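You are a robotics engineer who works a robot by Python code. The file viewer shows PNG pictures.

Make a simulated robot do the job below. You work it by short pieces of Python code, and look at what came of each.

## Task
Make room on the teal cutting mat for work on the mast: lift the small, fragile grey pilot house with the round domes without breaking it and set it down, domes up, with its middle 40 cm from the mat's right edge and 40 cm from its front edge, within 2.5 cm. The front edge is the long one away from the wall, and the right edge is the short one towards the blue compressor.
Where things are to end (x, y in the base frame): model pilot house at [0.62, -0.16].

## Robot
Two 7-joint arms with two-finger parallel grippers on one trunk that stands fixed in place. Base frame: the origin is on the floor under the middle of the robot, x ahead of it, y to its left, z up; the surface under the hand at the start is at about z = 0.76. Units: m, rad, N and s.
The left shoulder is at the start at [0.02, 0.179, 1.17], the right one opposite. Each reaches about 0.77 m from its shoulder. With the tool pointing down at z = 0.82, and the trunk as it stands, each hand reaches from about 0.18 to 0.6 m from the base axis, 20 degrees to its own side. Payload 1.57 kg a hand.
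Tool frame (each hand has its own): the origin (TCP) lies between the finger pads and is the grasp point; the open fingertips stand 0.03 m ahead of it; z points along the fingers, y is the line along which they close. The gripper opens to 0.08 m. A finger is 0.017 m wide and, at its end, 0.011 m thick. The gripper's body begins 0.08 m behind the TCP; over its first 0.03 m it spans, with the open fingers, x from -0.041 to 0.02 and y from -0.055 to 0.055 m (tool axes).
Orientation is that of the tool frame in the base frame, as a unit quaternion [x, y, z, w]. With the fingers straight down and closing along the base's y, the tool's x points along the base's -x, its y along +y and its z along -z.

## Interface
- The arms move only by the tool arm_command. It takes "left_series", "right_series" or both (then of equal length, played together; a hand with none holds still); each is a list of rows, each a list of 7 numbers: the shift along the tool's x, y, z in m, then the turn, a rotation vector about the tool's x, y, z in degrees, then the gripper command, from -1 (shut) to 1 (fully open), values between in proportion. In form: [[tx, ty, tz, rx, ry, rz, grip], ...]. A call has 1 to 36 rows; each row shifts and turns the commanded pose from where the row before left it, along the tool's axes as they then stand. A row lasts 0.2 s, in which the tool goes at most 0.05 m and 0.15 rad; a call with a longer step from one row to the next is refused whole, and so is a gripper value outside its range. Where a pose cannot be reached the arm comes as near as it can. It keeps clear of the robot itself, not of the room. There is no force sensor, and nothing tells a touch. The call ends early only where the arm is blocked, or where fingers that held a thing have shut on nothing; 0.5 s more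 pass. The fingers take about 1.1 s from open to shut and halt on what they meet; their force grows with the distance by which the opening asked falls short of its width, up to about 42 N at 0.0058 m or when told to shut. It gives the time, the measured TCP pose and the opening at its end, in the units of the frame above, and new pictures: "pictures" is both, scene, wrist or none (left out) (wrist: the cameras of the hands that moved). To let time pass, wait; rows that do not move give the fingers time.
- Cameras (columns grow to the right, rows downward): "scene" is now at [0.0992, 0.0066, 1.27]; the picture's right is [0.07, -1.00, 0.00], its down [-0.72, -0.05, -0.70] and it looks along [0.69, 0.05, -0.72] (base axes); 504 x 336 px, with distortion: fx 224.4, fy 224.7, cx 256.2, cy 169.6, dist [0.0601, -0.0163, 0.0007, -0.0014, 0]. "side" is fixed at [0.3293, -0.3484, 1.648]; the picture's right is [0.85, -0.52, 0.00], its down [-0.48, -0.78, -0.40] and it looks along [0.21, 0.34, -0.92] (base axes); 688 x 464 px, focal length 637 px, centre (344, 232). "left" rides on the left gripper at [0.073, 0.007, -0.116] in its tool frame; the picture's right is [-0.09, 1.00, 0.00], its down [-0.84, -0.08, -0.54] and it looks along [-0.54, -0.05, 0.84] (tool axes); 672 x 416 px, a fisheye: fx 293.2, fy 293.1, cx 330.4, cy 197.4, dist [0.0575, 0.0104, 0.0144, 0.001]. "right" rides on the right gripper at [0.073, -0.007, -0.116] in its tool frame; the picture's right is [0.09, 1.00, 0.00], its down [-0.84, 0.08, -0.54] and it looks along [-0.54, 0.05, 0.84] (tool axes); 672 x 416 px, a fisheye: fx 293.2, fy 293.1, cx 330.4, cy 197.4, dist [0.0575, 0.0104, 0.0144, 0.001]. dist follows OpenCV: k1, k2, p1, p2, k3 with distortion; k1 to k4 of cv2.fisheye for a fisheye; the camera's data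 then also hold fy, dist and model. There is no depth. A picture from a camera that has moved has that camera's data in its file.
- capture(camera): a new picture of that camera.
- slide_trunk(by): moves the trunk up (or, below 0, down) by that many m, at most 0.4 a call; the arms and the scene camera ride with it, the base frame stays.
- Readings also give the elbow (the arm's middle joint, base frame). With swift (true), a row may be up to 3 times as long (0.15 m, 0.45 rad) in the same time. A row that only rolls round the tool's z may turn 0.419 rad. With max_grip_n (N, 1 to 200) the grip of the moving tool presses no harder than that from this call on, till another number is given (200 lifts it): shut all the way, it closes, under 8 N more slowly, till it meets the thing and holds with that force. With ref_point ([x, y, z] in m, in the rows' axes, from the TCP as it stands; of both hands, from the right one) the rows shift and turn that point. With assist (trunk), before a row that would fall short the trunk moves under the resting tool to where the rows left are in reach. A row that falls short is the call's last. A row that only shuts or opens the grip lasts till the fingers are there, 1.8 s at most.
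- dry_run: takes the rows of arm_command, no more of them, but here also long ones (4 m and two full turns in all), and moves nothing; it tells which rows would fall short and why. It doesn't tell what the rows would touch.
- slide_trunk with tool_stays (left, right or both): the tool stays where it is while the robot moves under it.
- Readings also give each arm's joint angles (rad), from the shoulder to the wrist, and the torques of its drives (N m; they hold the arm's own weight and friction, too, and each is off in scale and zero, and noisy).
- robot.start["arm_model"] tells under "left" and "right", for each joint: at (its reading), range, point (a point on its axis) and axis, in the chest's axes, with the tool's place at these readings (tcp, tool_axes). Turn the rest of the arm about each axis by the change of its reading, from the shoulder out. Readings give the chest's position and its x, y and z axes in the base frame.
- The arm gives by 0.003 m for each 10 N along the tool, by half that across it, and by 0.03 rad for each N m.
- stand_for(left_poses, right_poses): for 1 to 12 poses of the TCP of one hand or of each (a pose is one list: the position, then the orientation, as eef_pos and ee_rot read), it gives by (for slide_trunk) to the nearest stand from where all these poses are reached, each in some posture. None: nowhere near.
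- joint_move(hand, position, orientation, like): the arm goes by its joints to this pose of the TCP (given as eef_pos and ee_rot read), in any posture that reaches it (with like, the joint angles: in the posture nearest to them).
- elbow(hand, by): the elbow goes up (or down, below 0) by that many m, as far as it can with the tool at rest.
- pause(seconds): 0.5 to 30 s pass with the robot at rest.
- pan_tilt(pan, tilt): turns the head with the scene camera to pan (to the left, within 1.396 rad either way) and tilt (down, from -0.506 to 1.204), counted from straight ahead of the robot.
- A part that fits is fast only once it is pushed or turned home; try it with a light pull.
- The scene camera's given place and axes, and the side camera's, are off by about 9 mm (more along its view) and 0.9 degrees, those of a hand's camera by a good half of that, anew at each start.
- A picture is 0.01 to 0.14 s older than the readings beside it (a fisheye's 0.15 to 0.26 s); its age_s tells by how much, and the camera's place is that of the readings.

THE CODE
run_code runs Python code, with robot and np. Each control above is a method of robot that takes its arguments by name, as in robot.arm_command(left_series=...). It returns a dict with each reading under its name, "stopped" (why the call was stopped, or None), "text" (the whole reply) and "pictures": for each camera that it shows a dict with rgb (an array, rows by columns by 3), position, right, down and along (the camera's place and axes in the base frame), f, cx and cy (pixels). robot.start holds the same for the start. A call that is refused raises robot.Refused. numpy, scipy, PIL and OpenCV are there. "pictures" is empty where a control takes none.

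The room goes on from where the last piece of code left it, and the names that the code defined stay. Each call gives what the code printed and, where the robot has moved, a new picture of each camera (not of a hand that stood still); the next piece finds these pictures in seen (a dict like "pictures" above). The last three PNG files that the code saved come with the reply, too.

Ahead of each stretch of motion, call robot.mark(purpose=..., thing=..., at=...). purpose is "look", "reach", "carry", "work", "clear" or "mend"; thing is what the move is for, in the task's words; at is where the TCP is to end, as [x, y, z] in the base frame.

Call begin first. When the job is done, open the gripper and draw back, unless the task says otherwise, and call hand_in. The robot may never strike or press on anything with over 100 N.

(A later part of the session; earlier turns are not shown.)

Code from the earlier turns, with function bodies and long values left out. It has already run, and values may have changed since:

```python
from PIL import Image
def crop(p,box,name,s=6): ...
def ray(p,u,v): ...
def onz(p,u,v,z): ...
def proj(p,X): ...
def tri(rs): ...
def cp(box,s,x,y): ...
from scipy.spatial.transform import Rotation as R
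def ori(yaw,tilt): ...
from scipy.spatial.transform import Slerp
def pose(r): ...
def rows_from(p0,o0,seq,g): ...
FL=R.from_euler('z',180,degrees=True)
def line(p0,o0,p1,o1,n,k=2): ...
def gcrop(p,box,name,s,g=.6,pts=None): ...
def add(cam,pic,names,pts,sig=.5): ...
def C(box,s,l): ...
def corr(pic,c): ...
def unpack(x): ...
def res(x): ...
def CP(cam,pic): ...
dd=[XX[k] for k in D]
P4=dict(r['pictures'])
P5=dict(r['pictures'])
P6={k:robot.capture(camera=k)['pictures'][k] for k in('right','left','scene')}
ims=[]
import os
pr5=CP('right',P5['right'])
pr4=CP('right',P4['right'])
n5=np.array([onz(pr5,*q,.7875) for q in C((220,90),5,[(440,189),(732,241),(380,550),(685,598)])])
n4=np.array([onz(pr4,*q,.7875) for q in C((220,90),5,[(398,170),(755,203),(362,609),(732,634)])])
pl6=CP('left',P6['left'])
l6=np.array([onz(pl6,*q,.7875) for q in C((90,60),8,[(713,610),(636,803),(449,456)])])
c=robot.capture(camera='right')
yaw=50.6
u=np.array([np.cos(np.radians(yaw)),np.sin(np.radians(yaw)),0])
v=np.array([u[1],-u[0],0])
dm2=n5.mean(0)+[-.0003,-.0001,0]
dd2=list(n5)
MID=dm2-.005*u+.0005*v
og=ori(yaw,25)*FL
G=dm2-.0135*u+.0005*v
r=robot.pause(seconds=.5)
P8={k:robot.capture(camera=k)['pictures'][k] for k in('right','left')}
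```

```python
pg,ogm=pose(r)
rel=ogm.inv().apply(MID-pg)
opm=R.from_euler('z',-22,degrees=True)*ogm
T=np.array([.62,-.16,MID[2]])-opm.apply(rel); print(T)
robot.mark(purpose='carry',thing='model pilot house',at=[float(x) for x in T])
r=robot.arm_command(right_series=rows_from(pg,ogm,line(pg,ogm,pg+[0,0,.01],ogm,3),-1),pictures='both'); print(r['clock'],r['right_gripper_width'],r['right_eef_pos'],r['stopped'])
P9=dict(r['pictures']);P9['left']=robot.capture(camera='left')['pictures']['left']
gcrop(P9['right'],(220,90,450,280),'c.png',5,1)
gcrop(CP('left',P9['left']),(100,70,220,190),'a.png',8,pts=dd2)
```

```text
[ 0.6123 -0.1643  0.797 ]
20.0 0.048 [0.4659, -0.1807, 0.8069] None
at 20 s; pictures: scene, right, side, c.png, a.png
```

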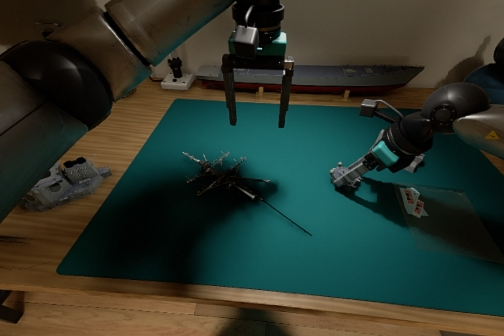

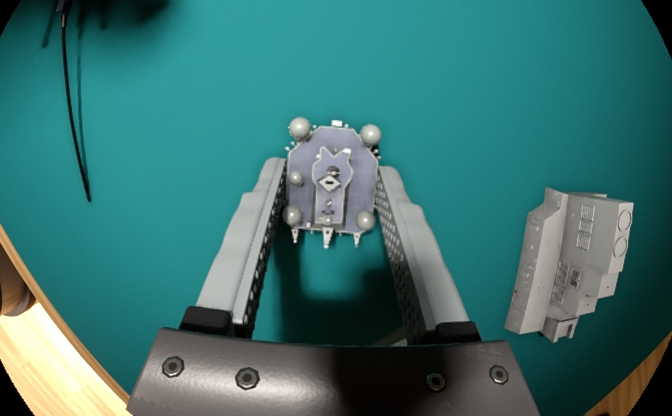

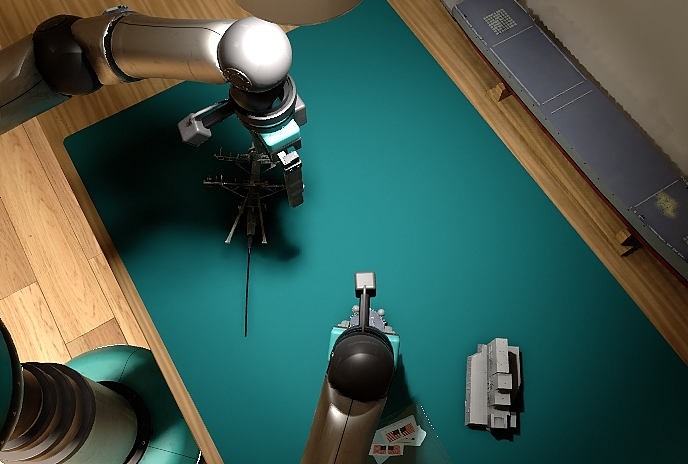

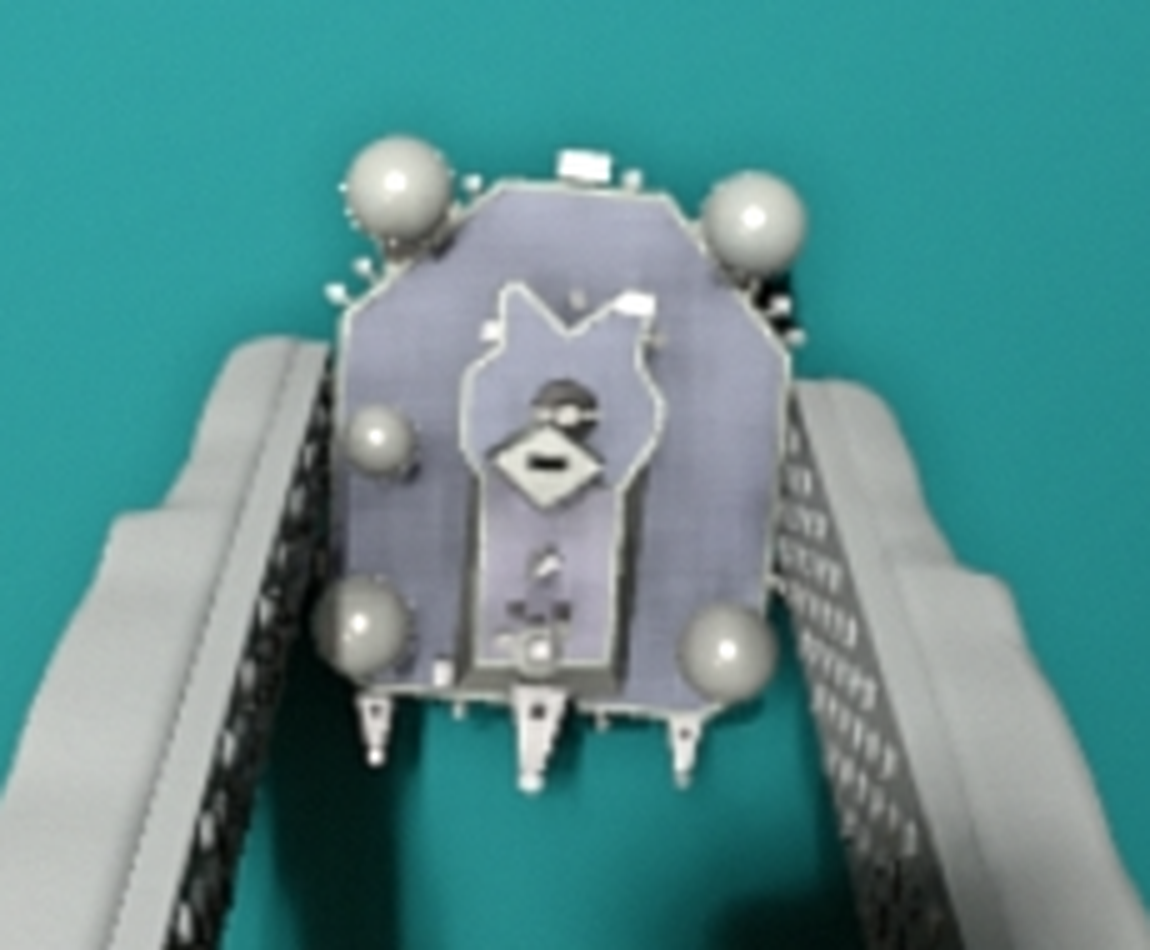

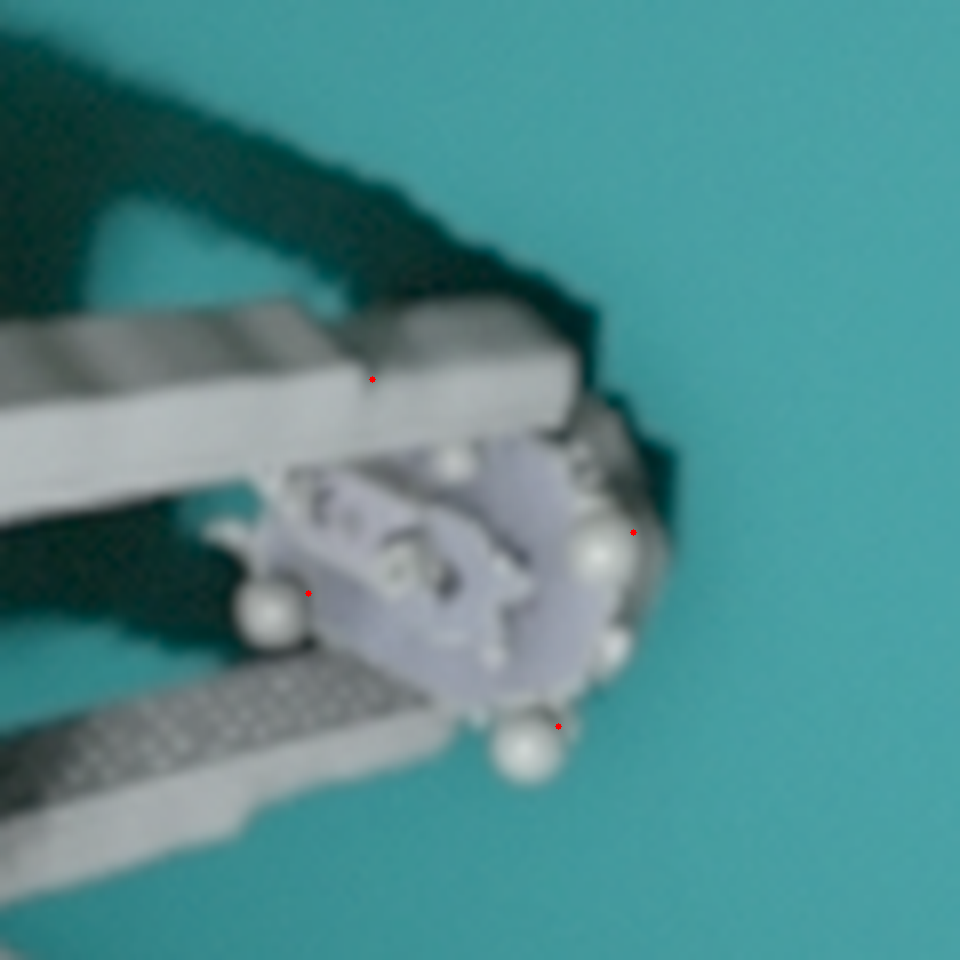

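```python
p0,o0=pose(r)
E=T+[0,0,.007]
n=13; sl=Slerp([0,1],R.concatenate([o0,opm])); seq=[]
for i in range(1,n+1):
    t=i/n; s=float(np.clip(3*t*t-2*t**3,0,1)); tz=.5*t+.5*s
    seq.append((p0+(E-p0)*s+np.array([0,0,.035*np.sin(np.pi*tz)]),sl(s)))
rows=rows_from(p0,o0,seq,-1)
d=robot.dry_run(right_series=rows_from(p0,o0,seq+[(T,opm)],-1))['text'];print(d)
if 'every row' in d:
    r=robot.arm_command(right_series=rows,pictures='both'); print(r['text'])
    P10=dict(r['pictures']);P10['left']=robot.capture(camera='left')['pictures']['left']
    p1,o1=pose(r); print(E,(o1*opm.inv()).as_rotvec(degrees=True))
    dd3=[p1+o1.apply(ogm.inv().apply(q-pg)) for q in dd2]; print(np.array(dd3))
    gcrop(P10['right'],(220,90,450,280),'c.png',5,1)
    gcrop(CP('left',P10['left']),(130,170,250,290),'a.png',8,pts=dd3)
    gcrop(CP('scene',P10['scene']),(295,95,375,160),'b.png',12,pts=dd3)
```

```text
every row is in reach
clock: 22.9
left_eef_pos: [0.4608, 0.0327, 0.9519]
left_ee_rot: [0.0, 1.0, 0.0, 0.0]
left_gripper_width: 0.0801
left_joint angles: [1.463, 0.248, -1.061, 1.34, 1.34, -2.011, 1.016]
left_joint torques: [12.56, 0.37, 4.79, 0.08, -0.08, -0.18, -0.07]
left_elbow: [0.3091, 0.2246, 1.0525]
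right_eef_pos: [0.6122, -0.1648, 0.8034]
right_ee_rot: [0.946, 0.243, 0.207, -0.055]
right_gripper_width: 0.048
right_joint angles: [1.262, 0.494, -1.204, 0.974, -1.878, 1.161, -0.084]
right_joint torques: [15.41, 1.24, 5.4, 1.59, 0.04, -0.5, -0.11]
right_elbow: [0.2777, -0.2927, 0.9982]
right joints allow a turn about the tool's z of: [3.142, -2.967]
trunk travel left (down, up): [-0.124, 0.446]
chest position: [-0.0006, 0.0007, 1.0702]
chest axes: [[1.0, 0.0, 0.0], [0.0, 1.0, 0.0], [0.0, 0.0, 1.0]]
head pan, tilt: [0.073, 0.803]
[ 0.6123 -0.1643  0.804 ] [ 0.4175 -0.0475 -0.0397]
[[ 0.6352 -0.1314  0.7942]
 [ 0.6517 -0.1627  0.7939]
 [ 0.5964 -0.1518  0.794 ]
 [ 0.6141 -0.1848  0.7938]]
at 23 s; pictures: scene, right, side, c.png, a.png, b.png
```

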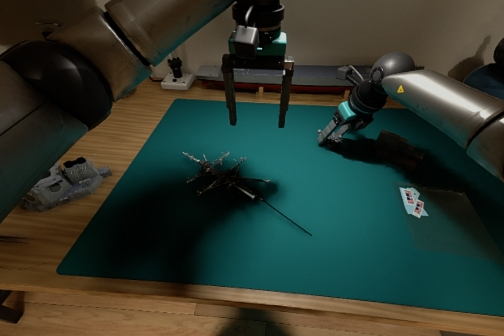

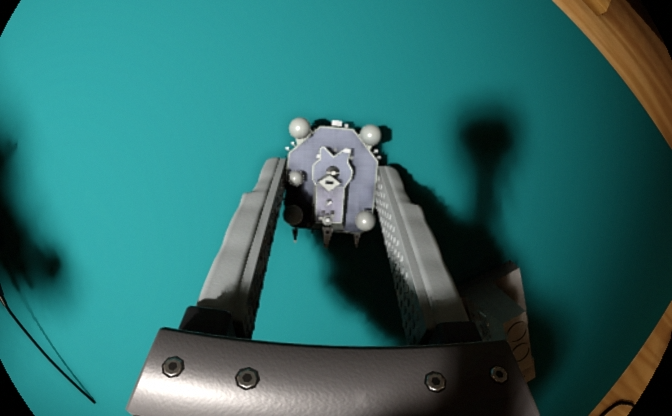

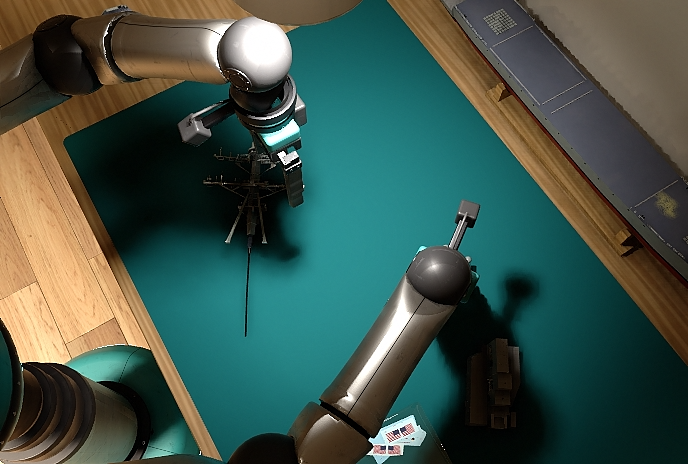

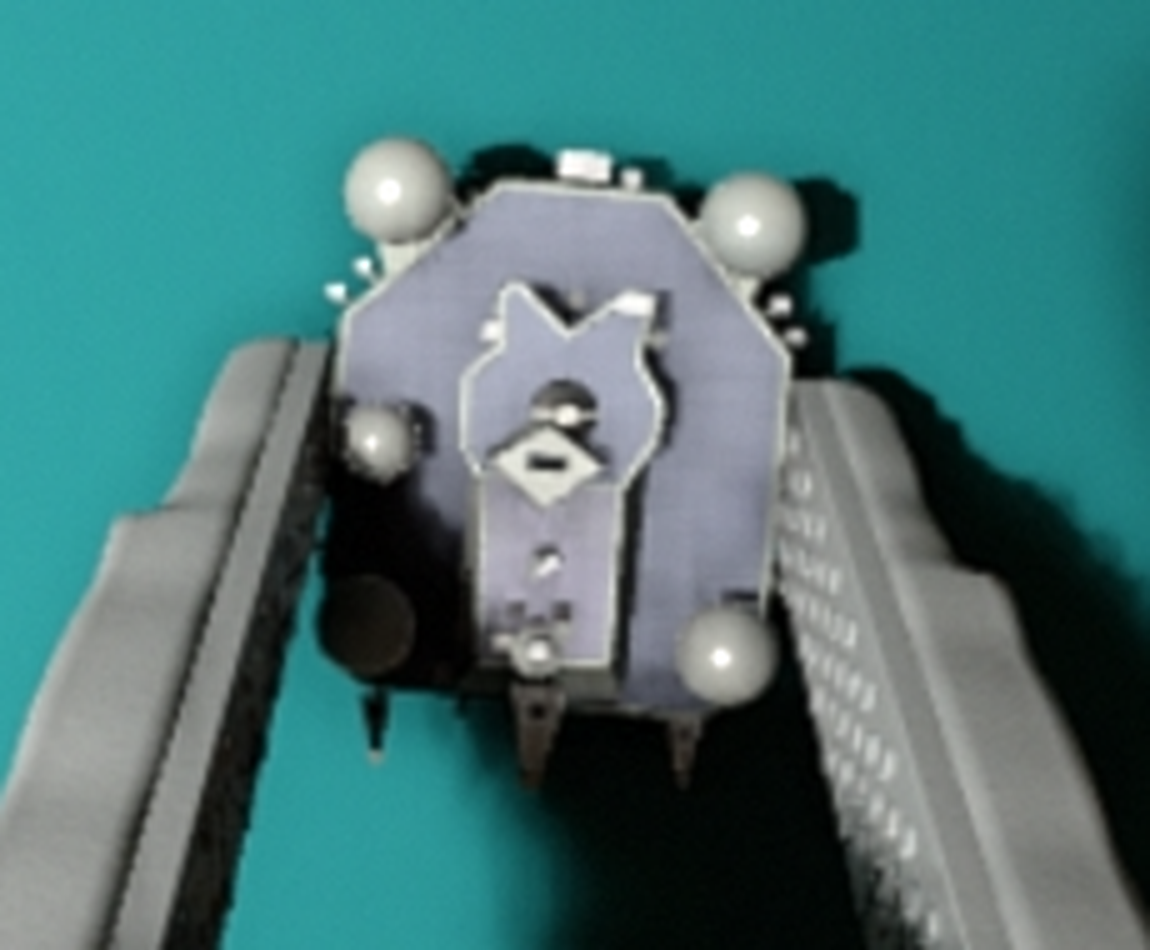

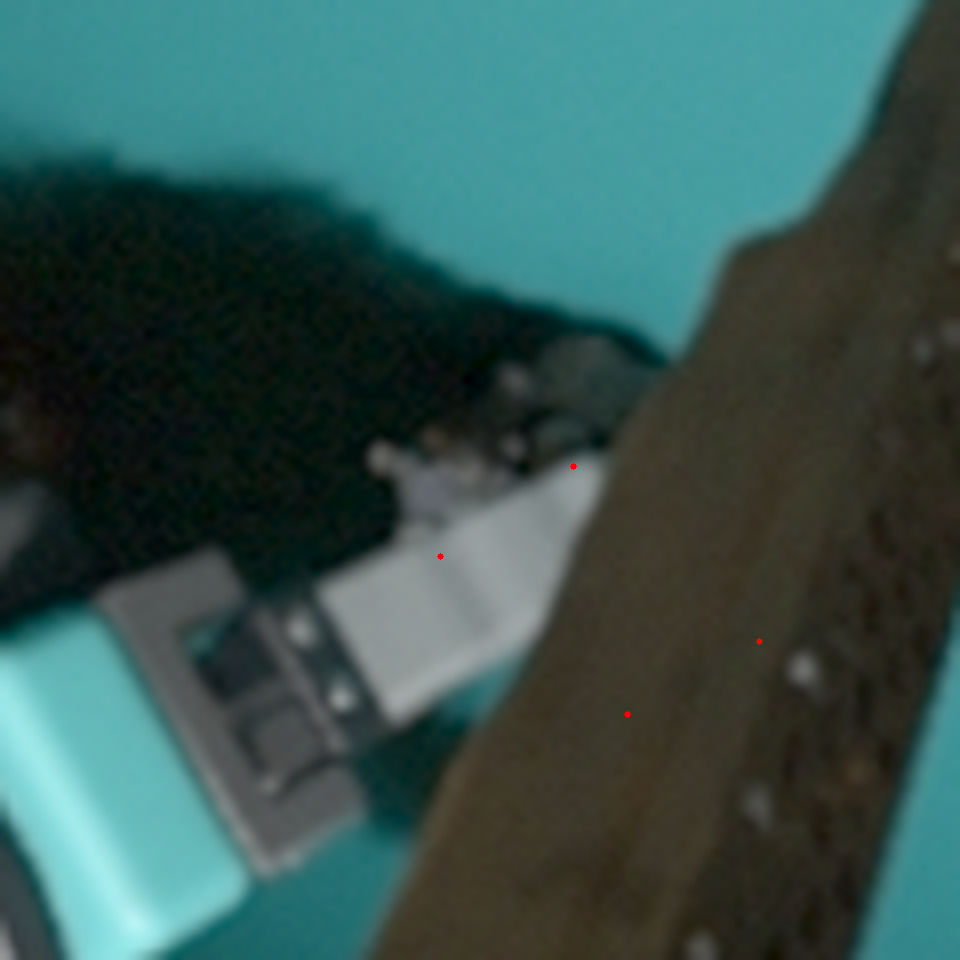

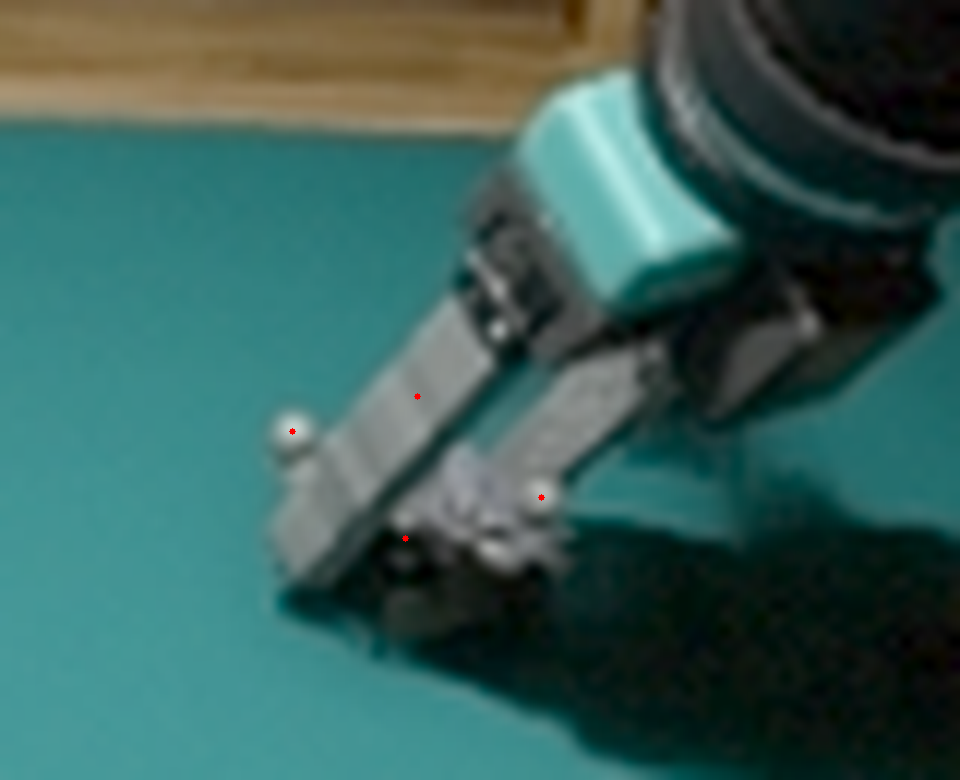

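```python
p0,o0=pose(r)
r=robot.arm_command(right_series=rows_from(p0,o0,line(p0,o0,np.array([p0[0],p0[1],T[2]]),o0,4),-1),pictures='both'); print(r['clock'],r['right_gripper_width'],r['right_eef_pos'],r['right_joint torques'],r['stopped'])
P11=dict(r['pictures'])
p1,o1=pose(r);dd3=[p1+o1.apply(ogm.inv().apply(q-pg)) for q in dd2]; print(np.array(dd3))
gcrop(P11['right'],(220,90,450,280),'c.png',5,1)
gcrop(CP('scene',P11['scene']),(295,95,375,160),'b.png',12,pts=dd3)
```

```text
24.1 0.048 [0.6125, -0.1648, 0.7983] [14.79, 1.27, 5.4, 1.52, 0.06, -0.44, -0.07] None
[[ 0.6356 -0.1315  0.789 ]
 [ 0.652  -0.1628  0.789 ]
 [ 0.5968 -0.1518  0.7888]
 [ 0.6144 -0.1848  0.7887]]
at 24 s; pictures: scene, right, side, c.png, b.png
```

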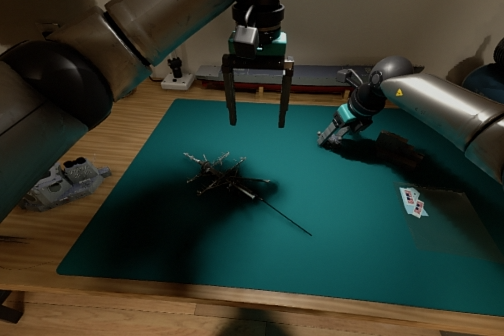

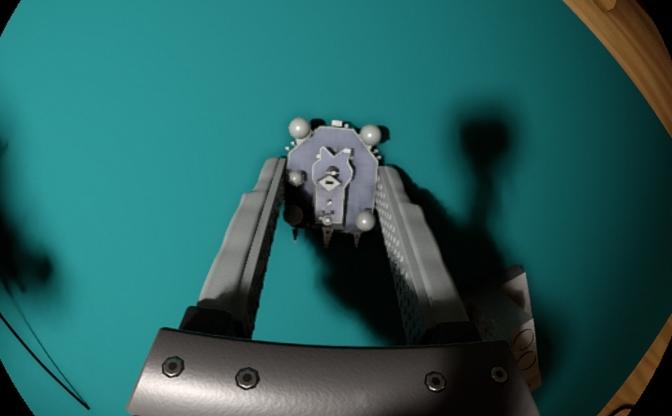

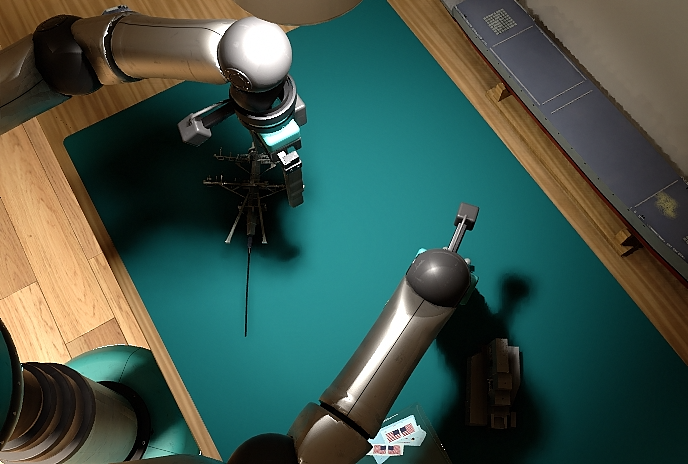

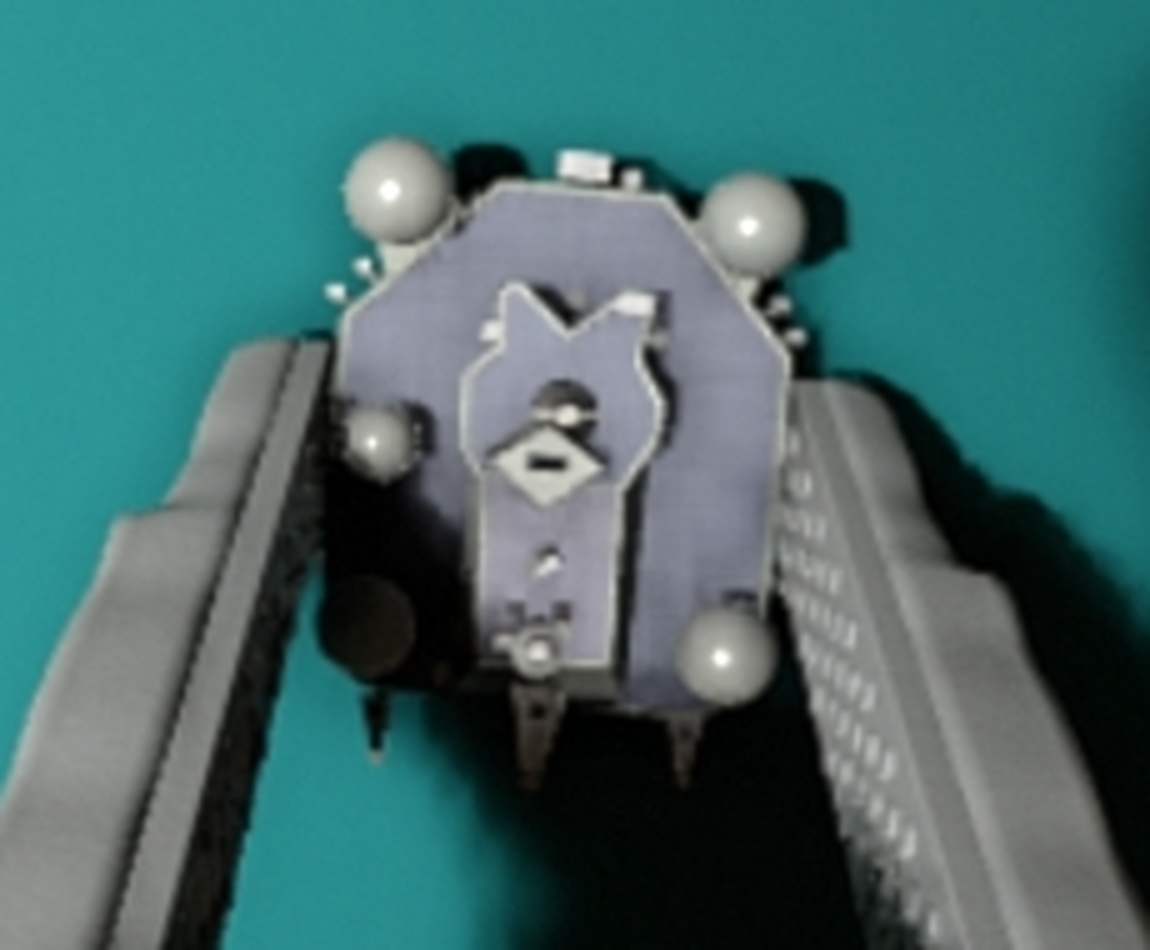

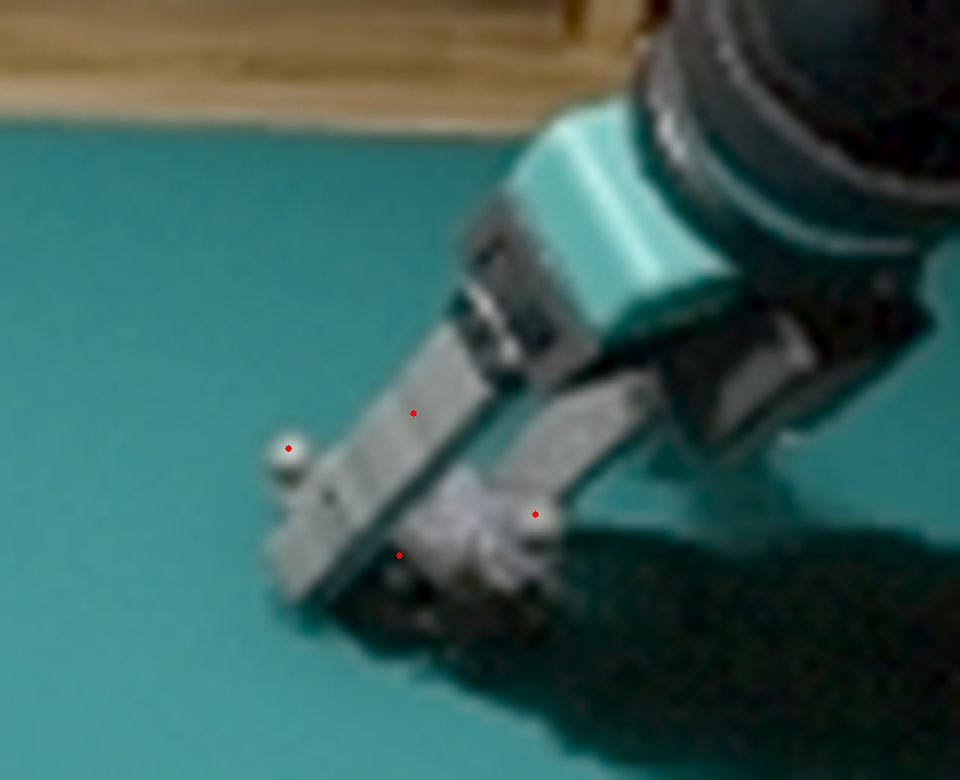

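```python
END=np.array([.515,-.225,.925])
robot.mark(purpose='clear',thing='model pilot house',at=[float(x) for x in END])
r=robot.arm_command(right_series=[[0,0,0,0,0,0,1]]); print(r['clock'],r['right_gripper_width'],r['stopped'])
if r['right_gripper_width']>.07:
    p0,o0=pose(r); c1=p0+[-.01,-.006,.09]; n=9; seq=[]
    for i in range(1,n+1):
        t=i/n;s=3*t*t-2*t**3
        seq.append(((1-s)**2*p0+2*s*(1-s)*c1+s*s*END,o0))
    r=robot.arm_command(right_series=rows_from(p0,o0,seq,1),pictures='both'); print(r['clock'],r['right_gripper_width'],r['right_eef_pos'],r['stopped'])
    P12={k:robot.capture(camera=k)['pictures'][k] for k in('right','side','scene')}
    goal=[[.62,-.16,.78]]+[[q[0],q[1],.7875] for q in dd3]
    for k,f,h in(('side','a.png',45),('scene','b.png',30),('right','c.png',55)):
        pc=CP(k,P12[k]); a,b=proj(pc,np.array(goal))[0].astype(int)
        gcrop(pc,(a-h,b-h,a+h,b+h),f,450//h,.8,pts=goal)
```

```text
24.8 0.0798 None
27.0 0.0798 [0.512, -0.2243, 0.9242] None
at 27 s; pictures: scene, right, side, a.png, b.png, c.png
```

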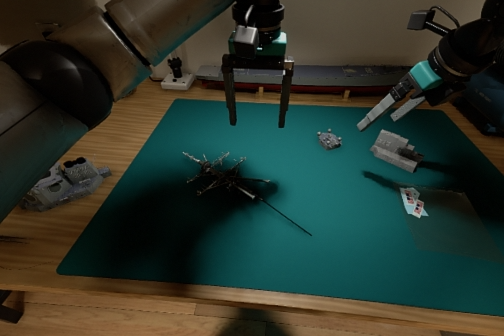

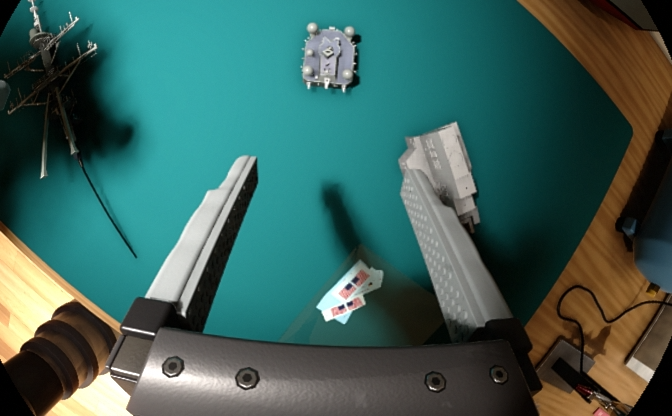

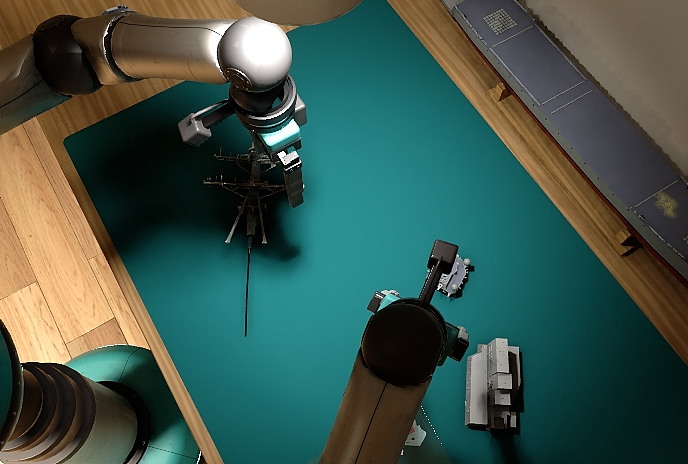

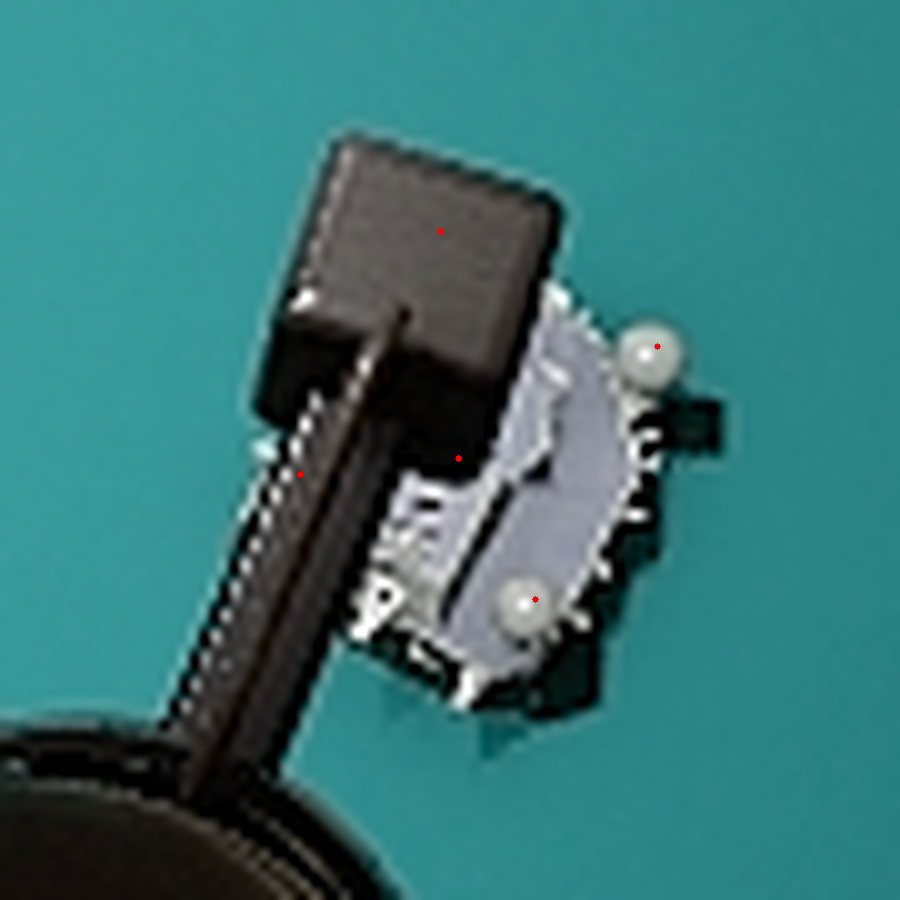

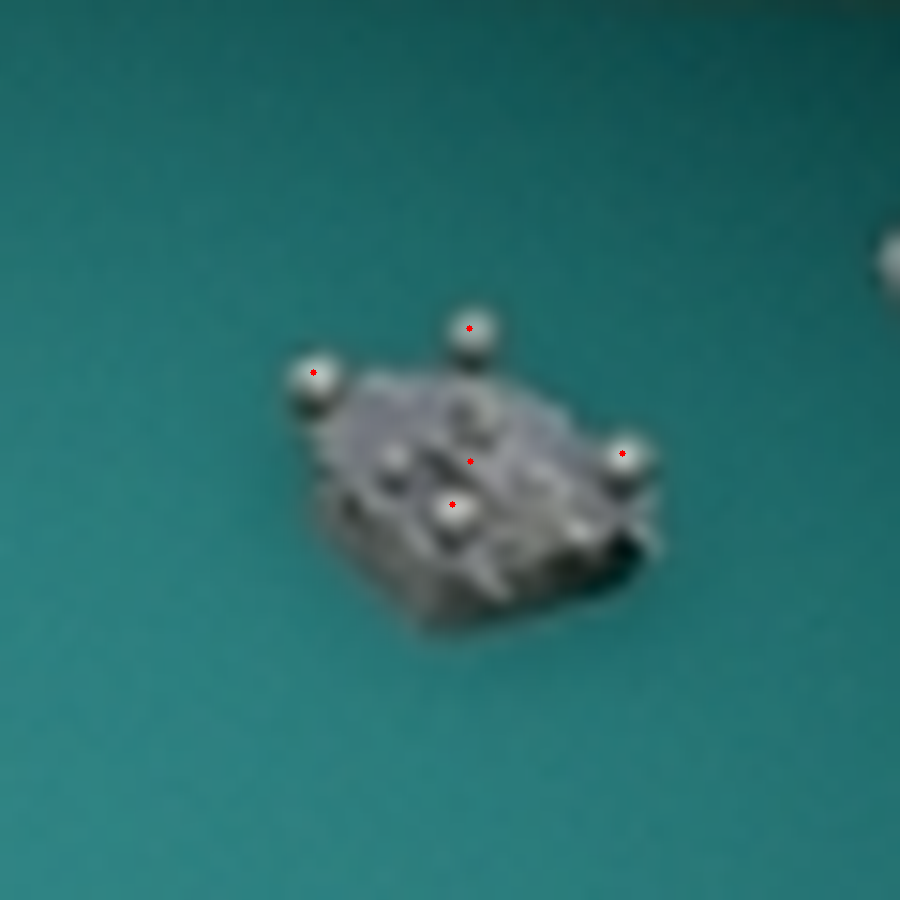

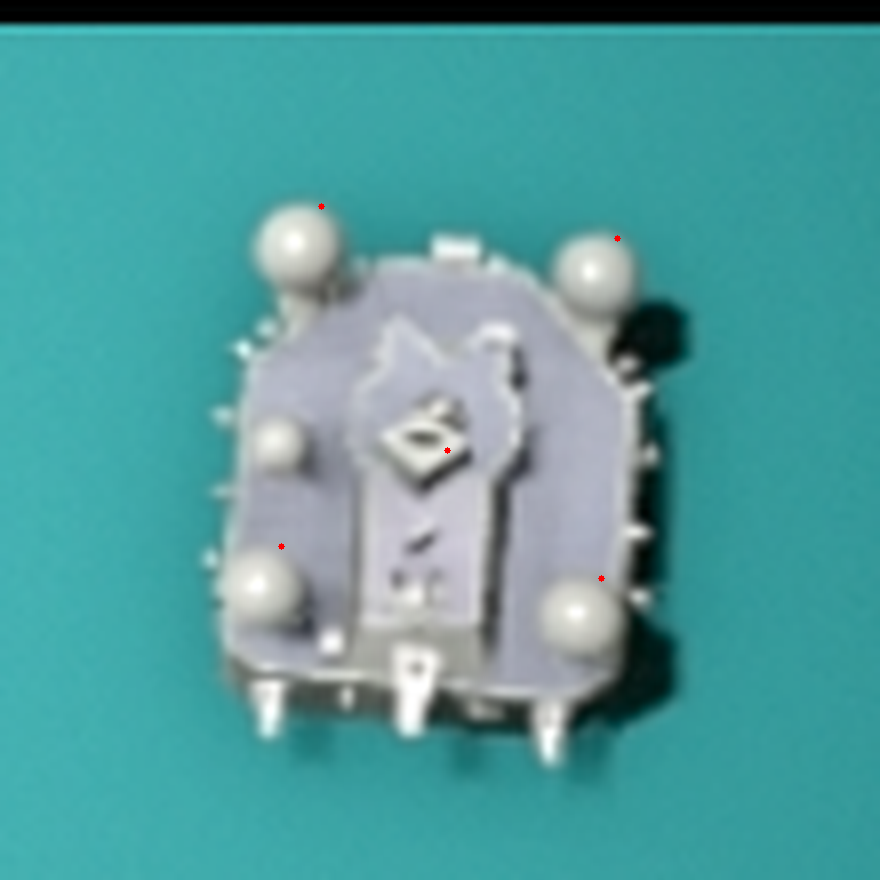

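Request:
hand_in()

```text
Handed in.
```

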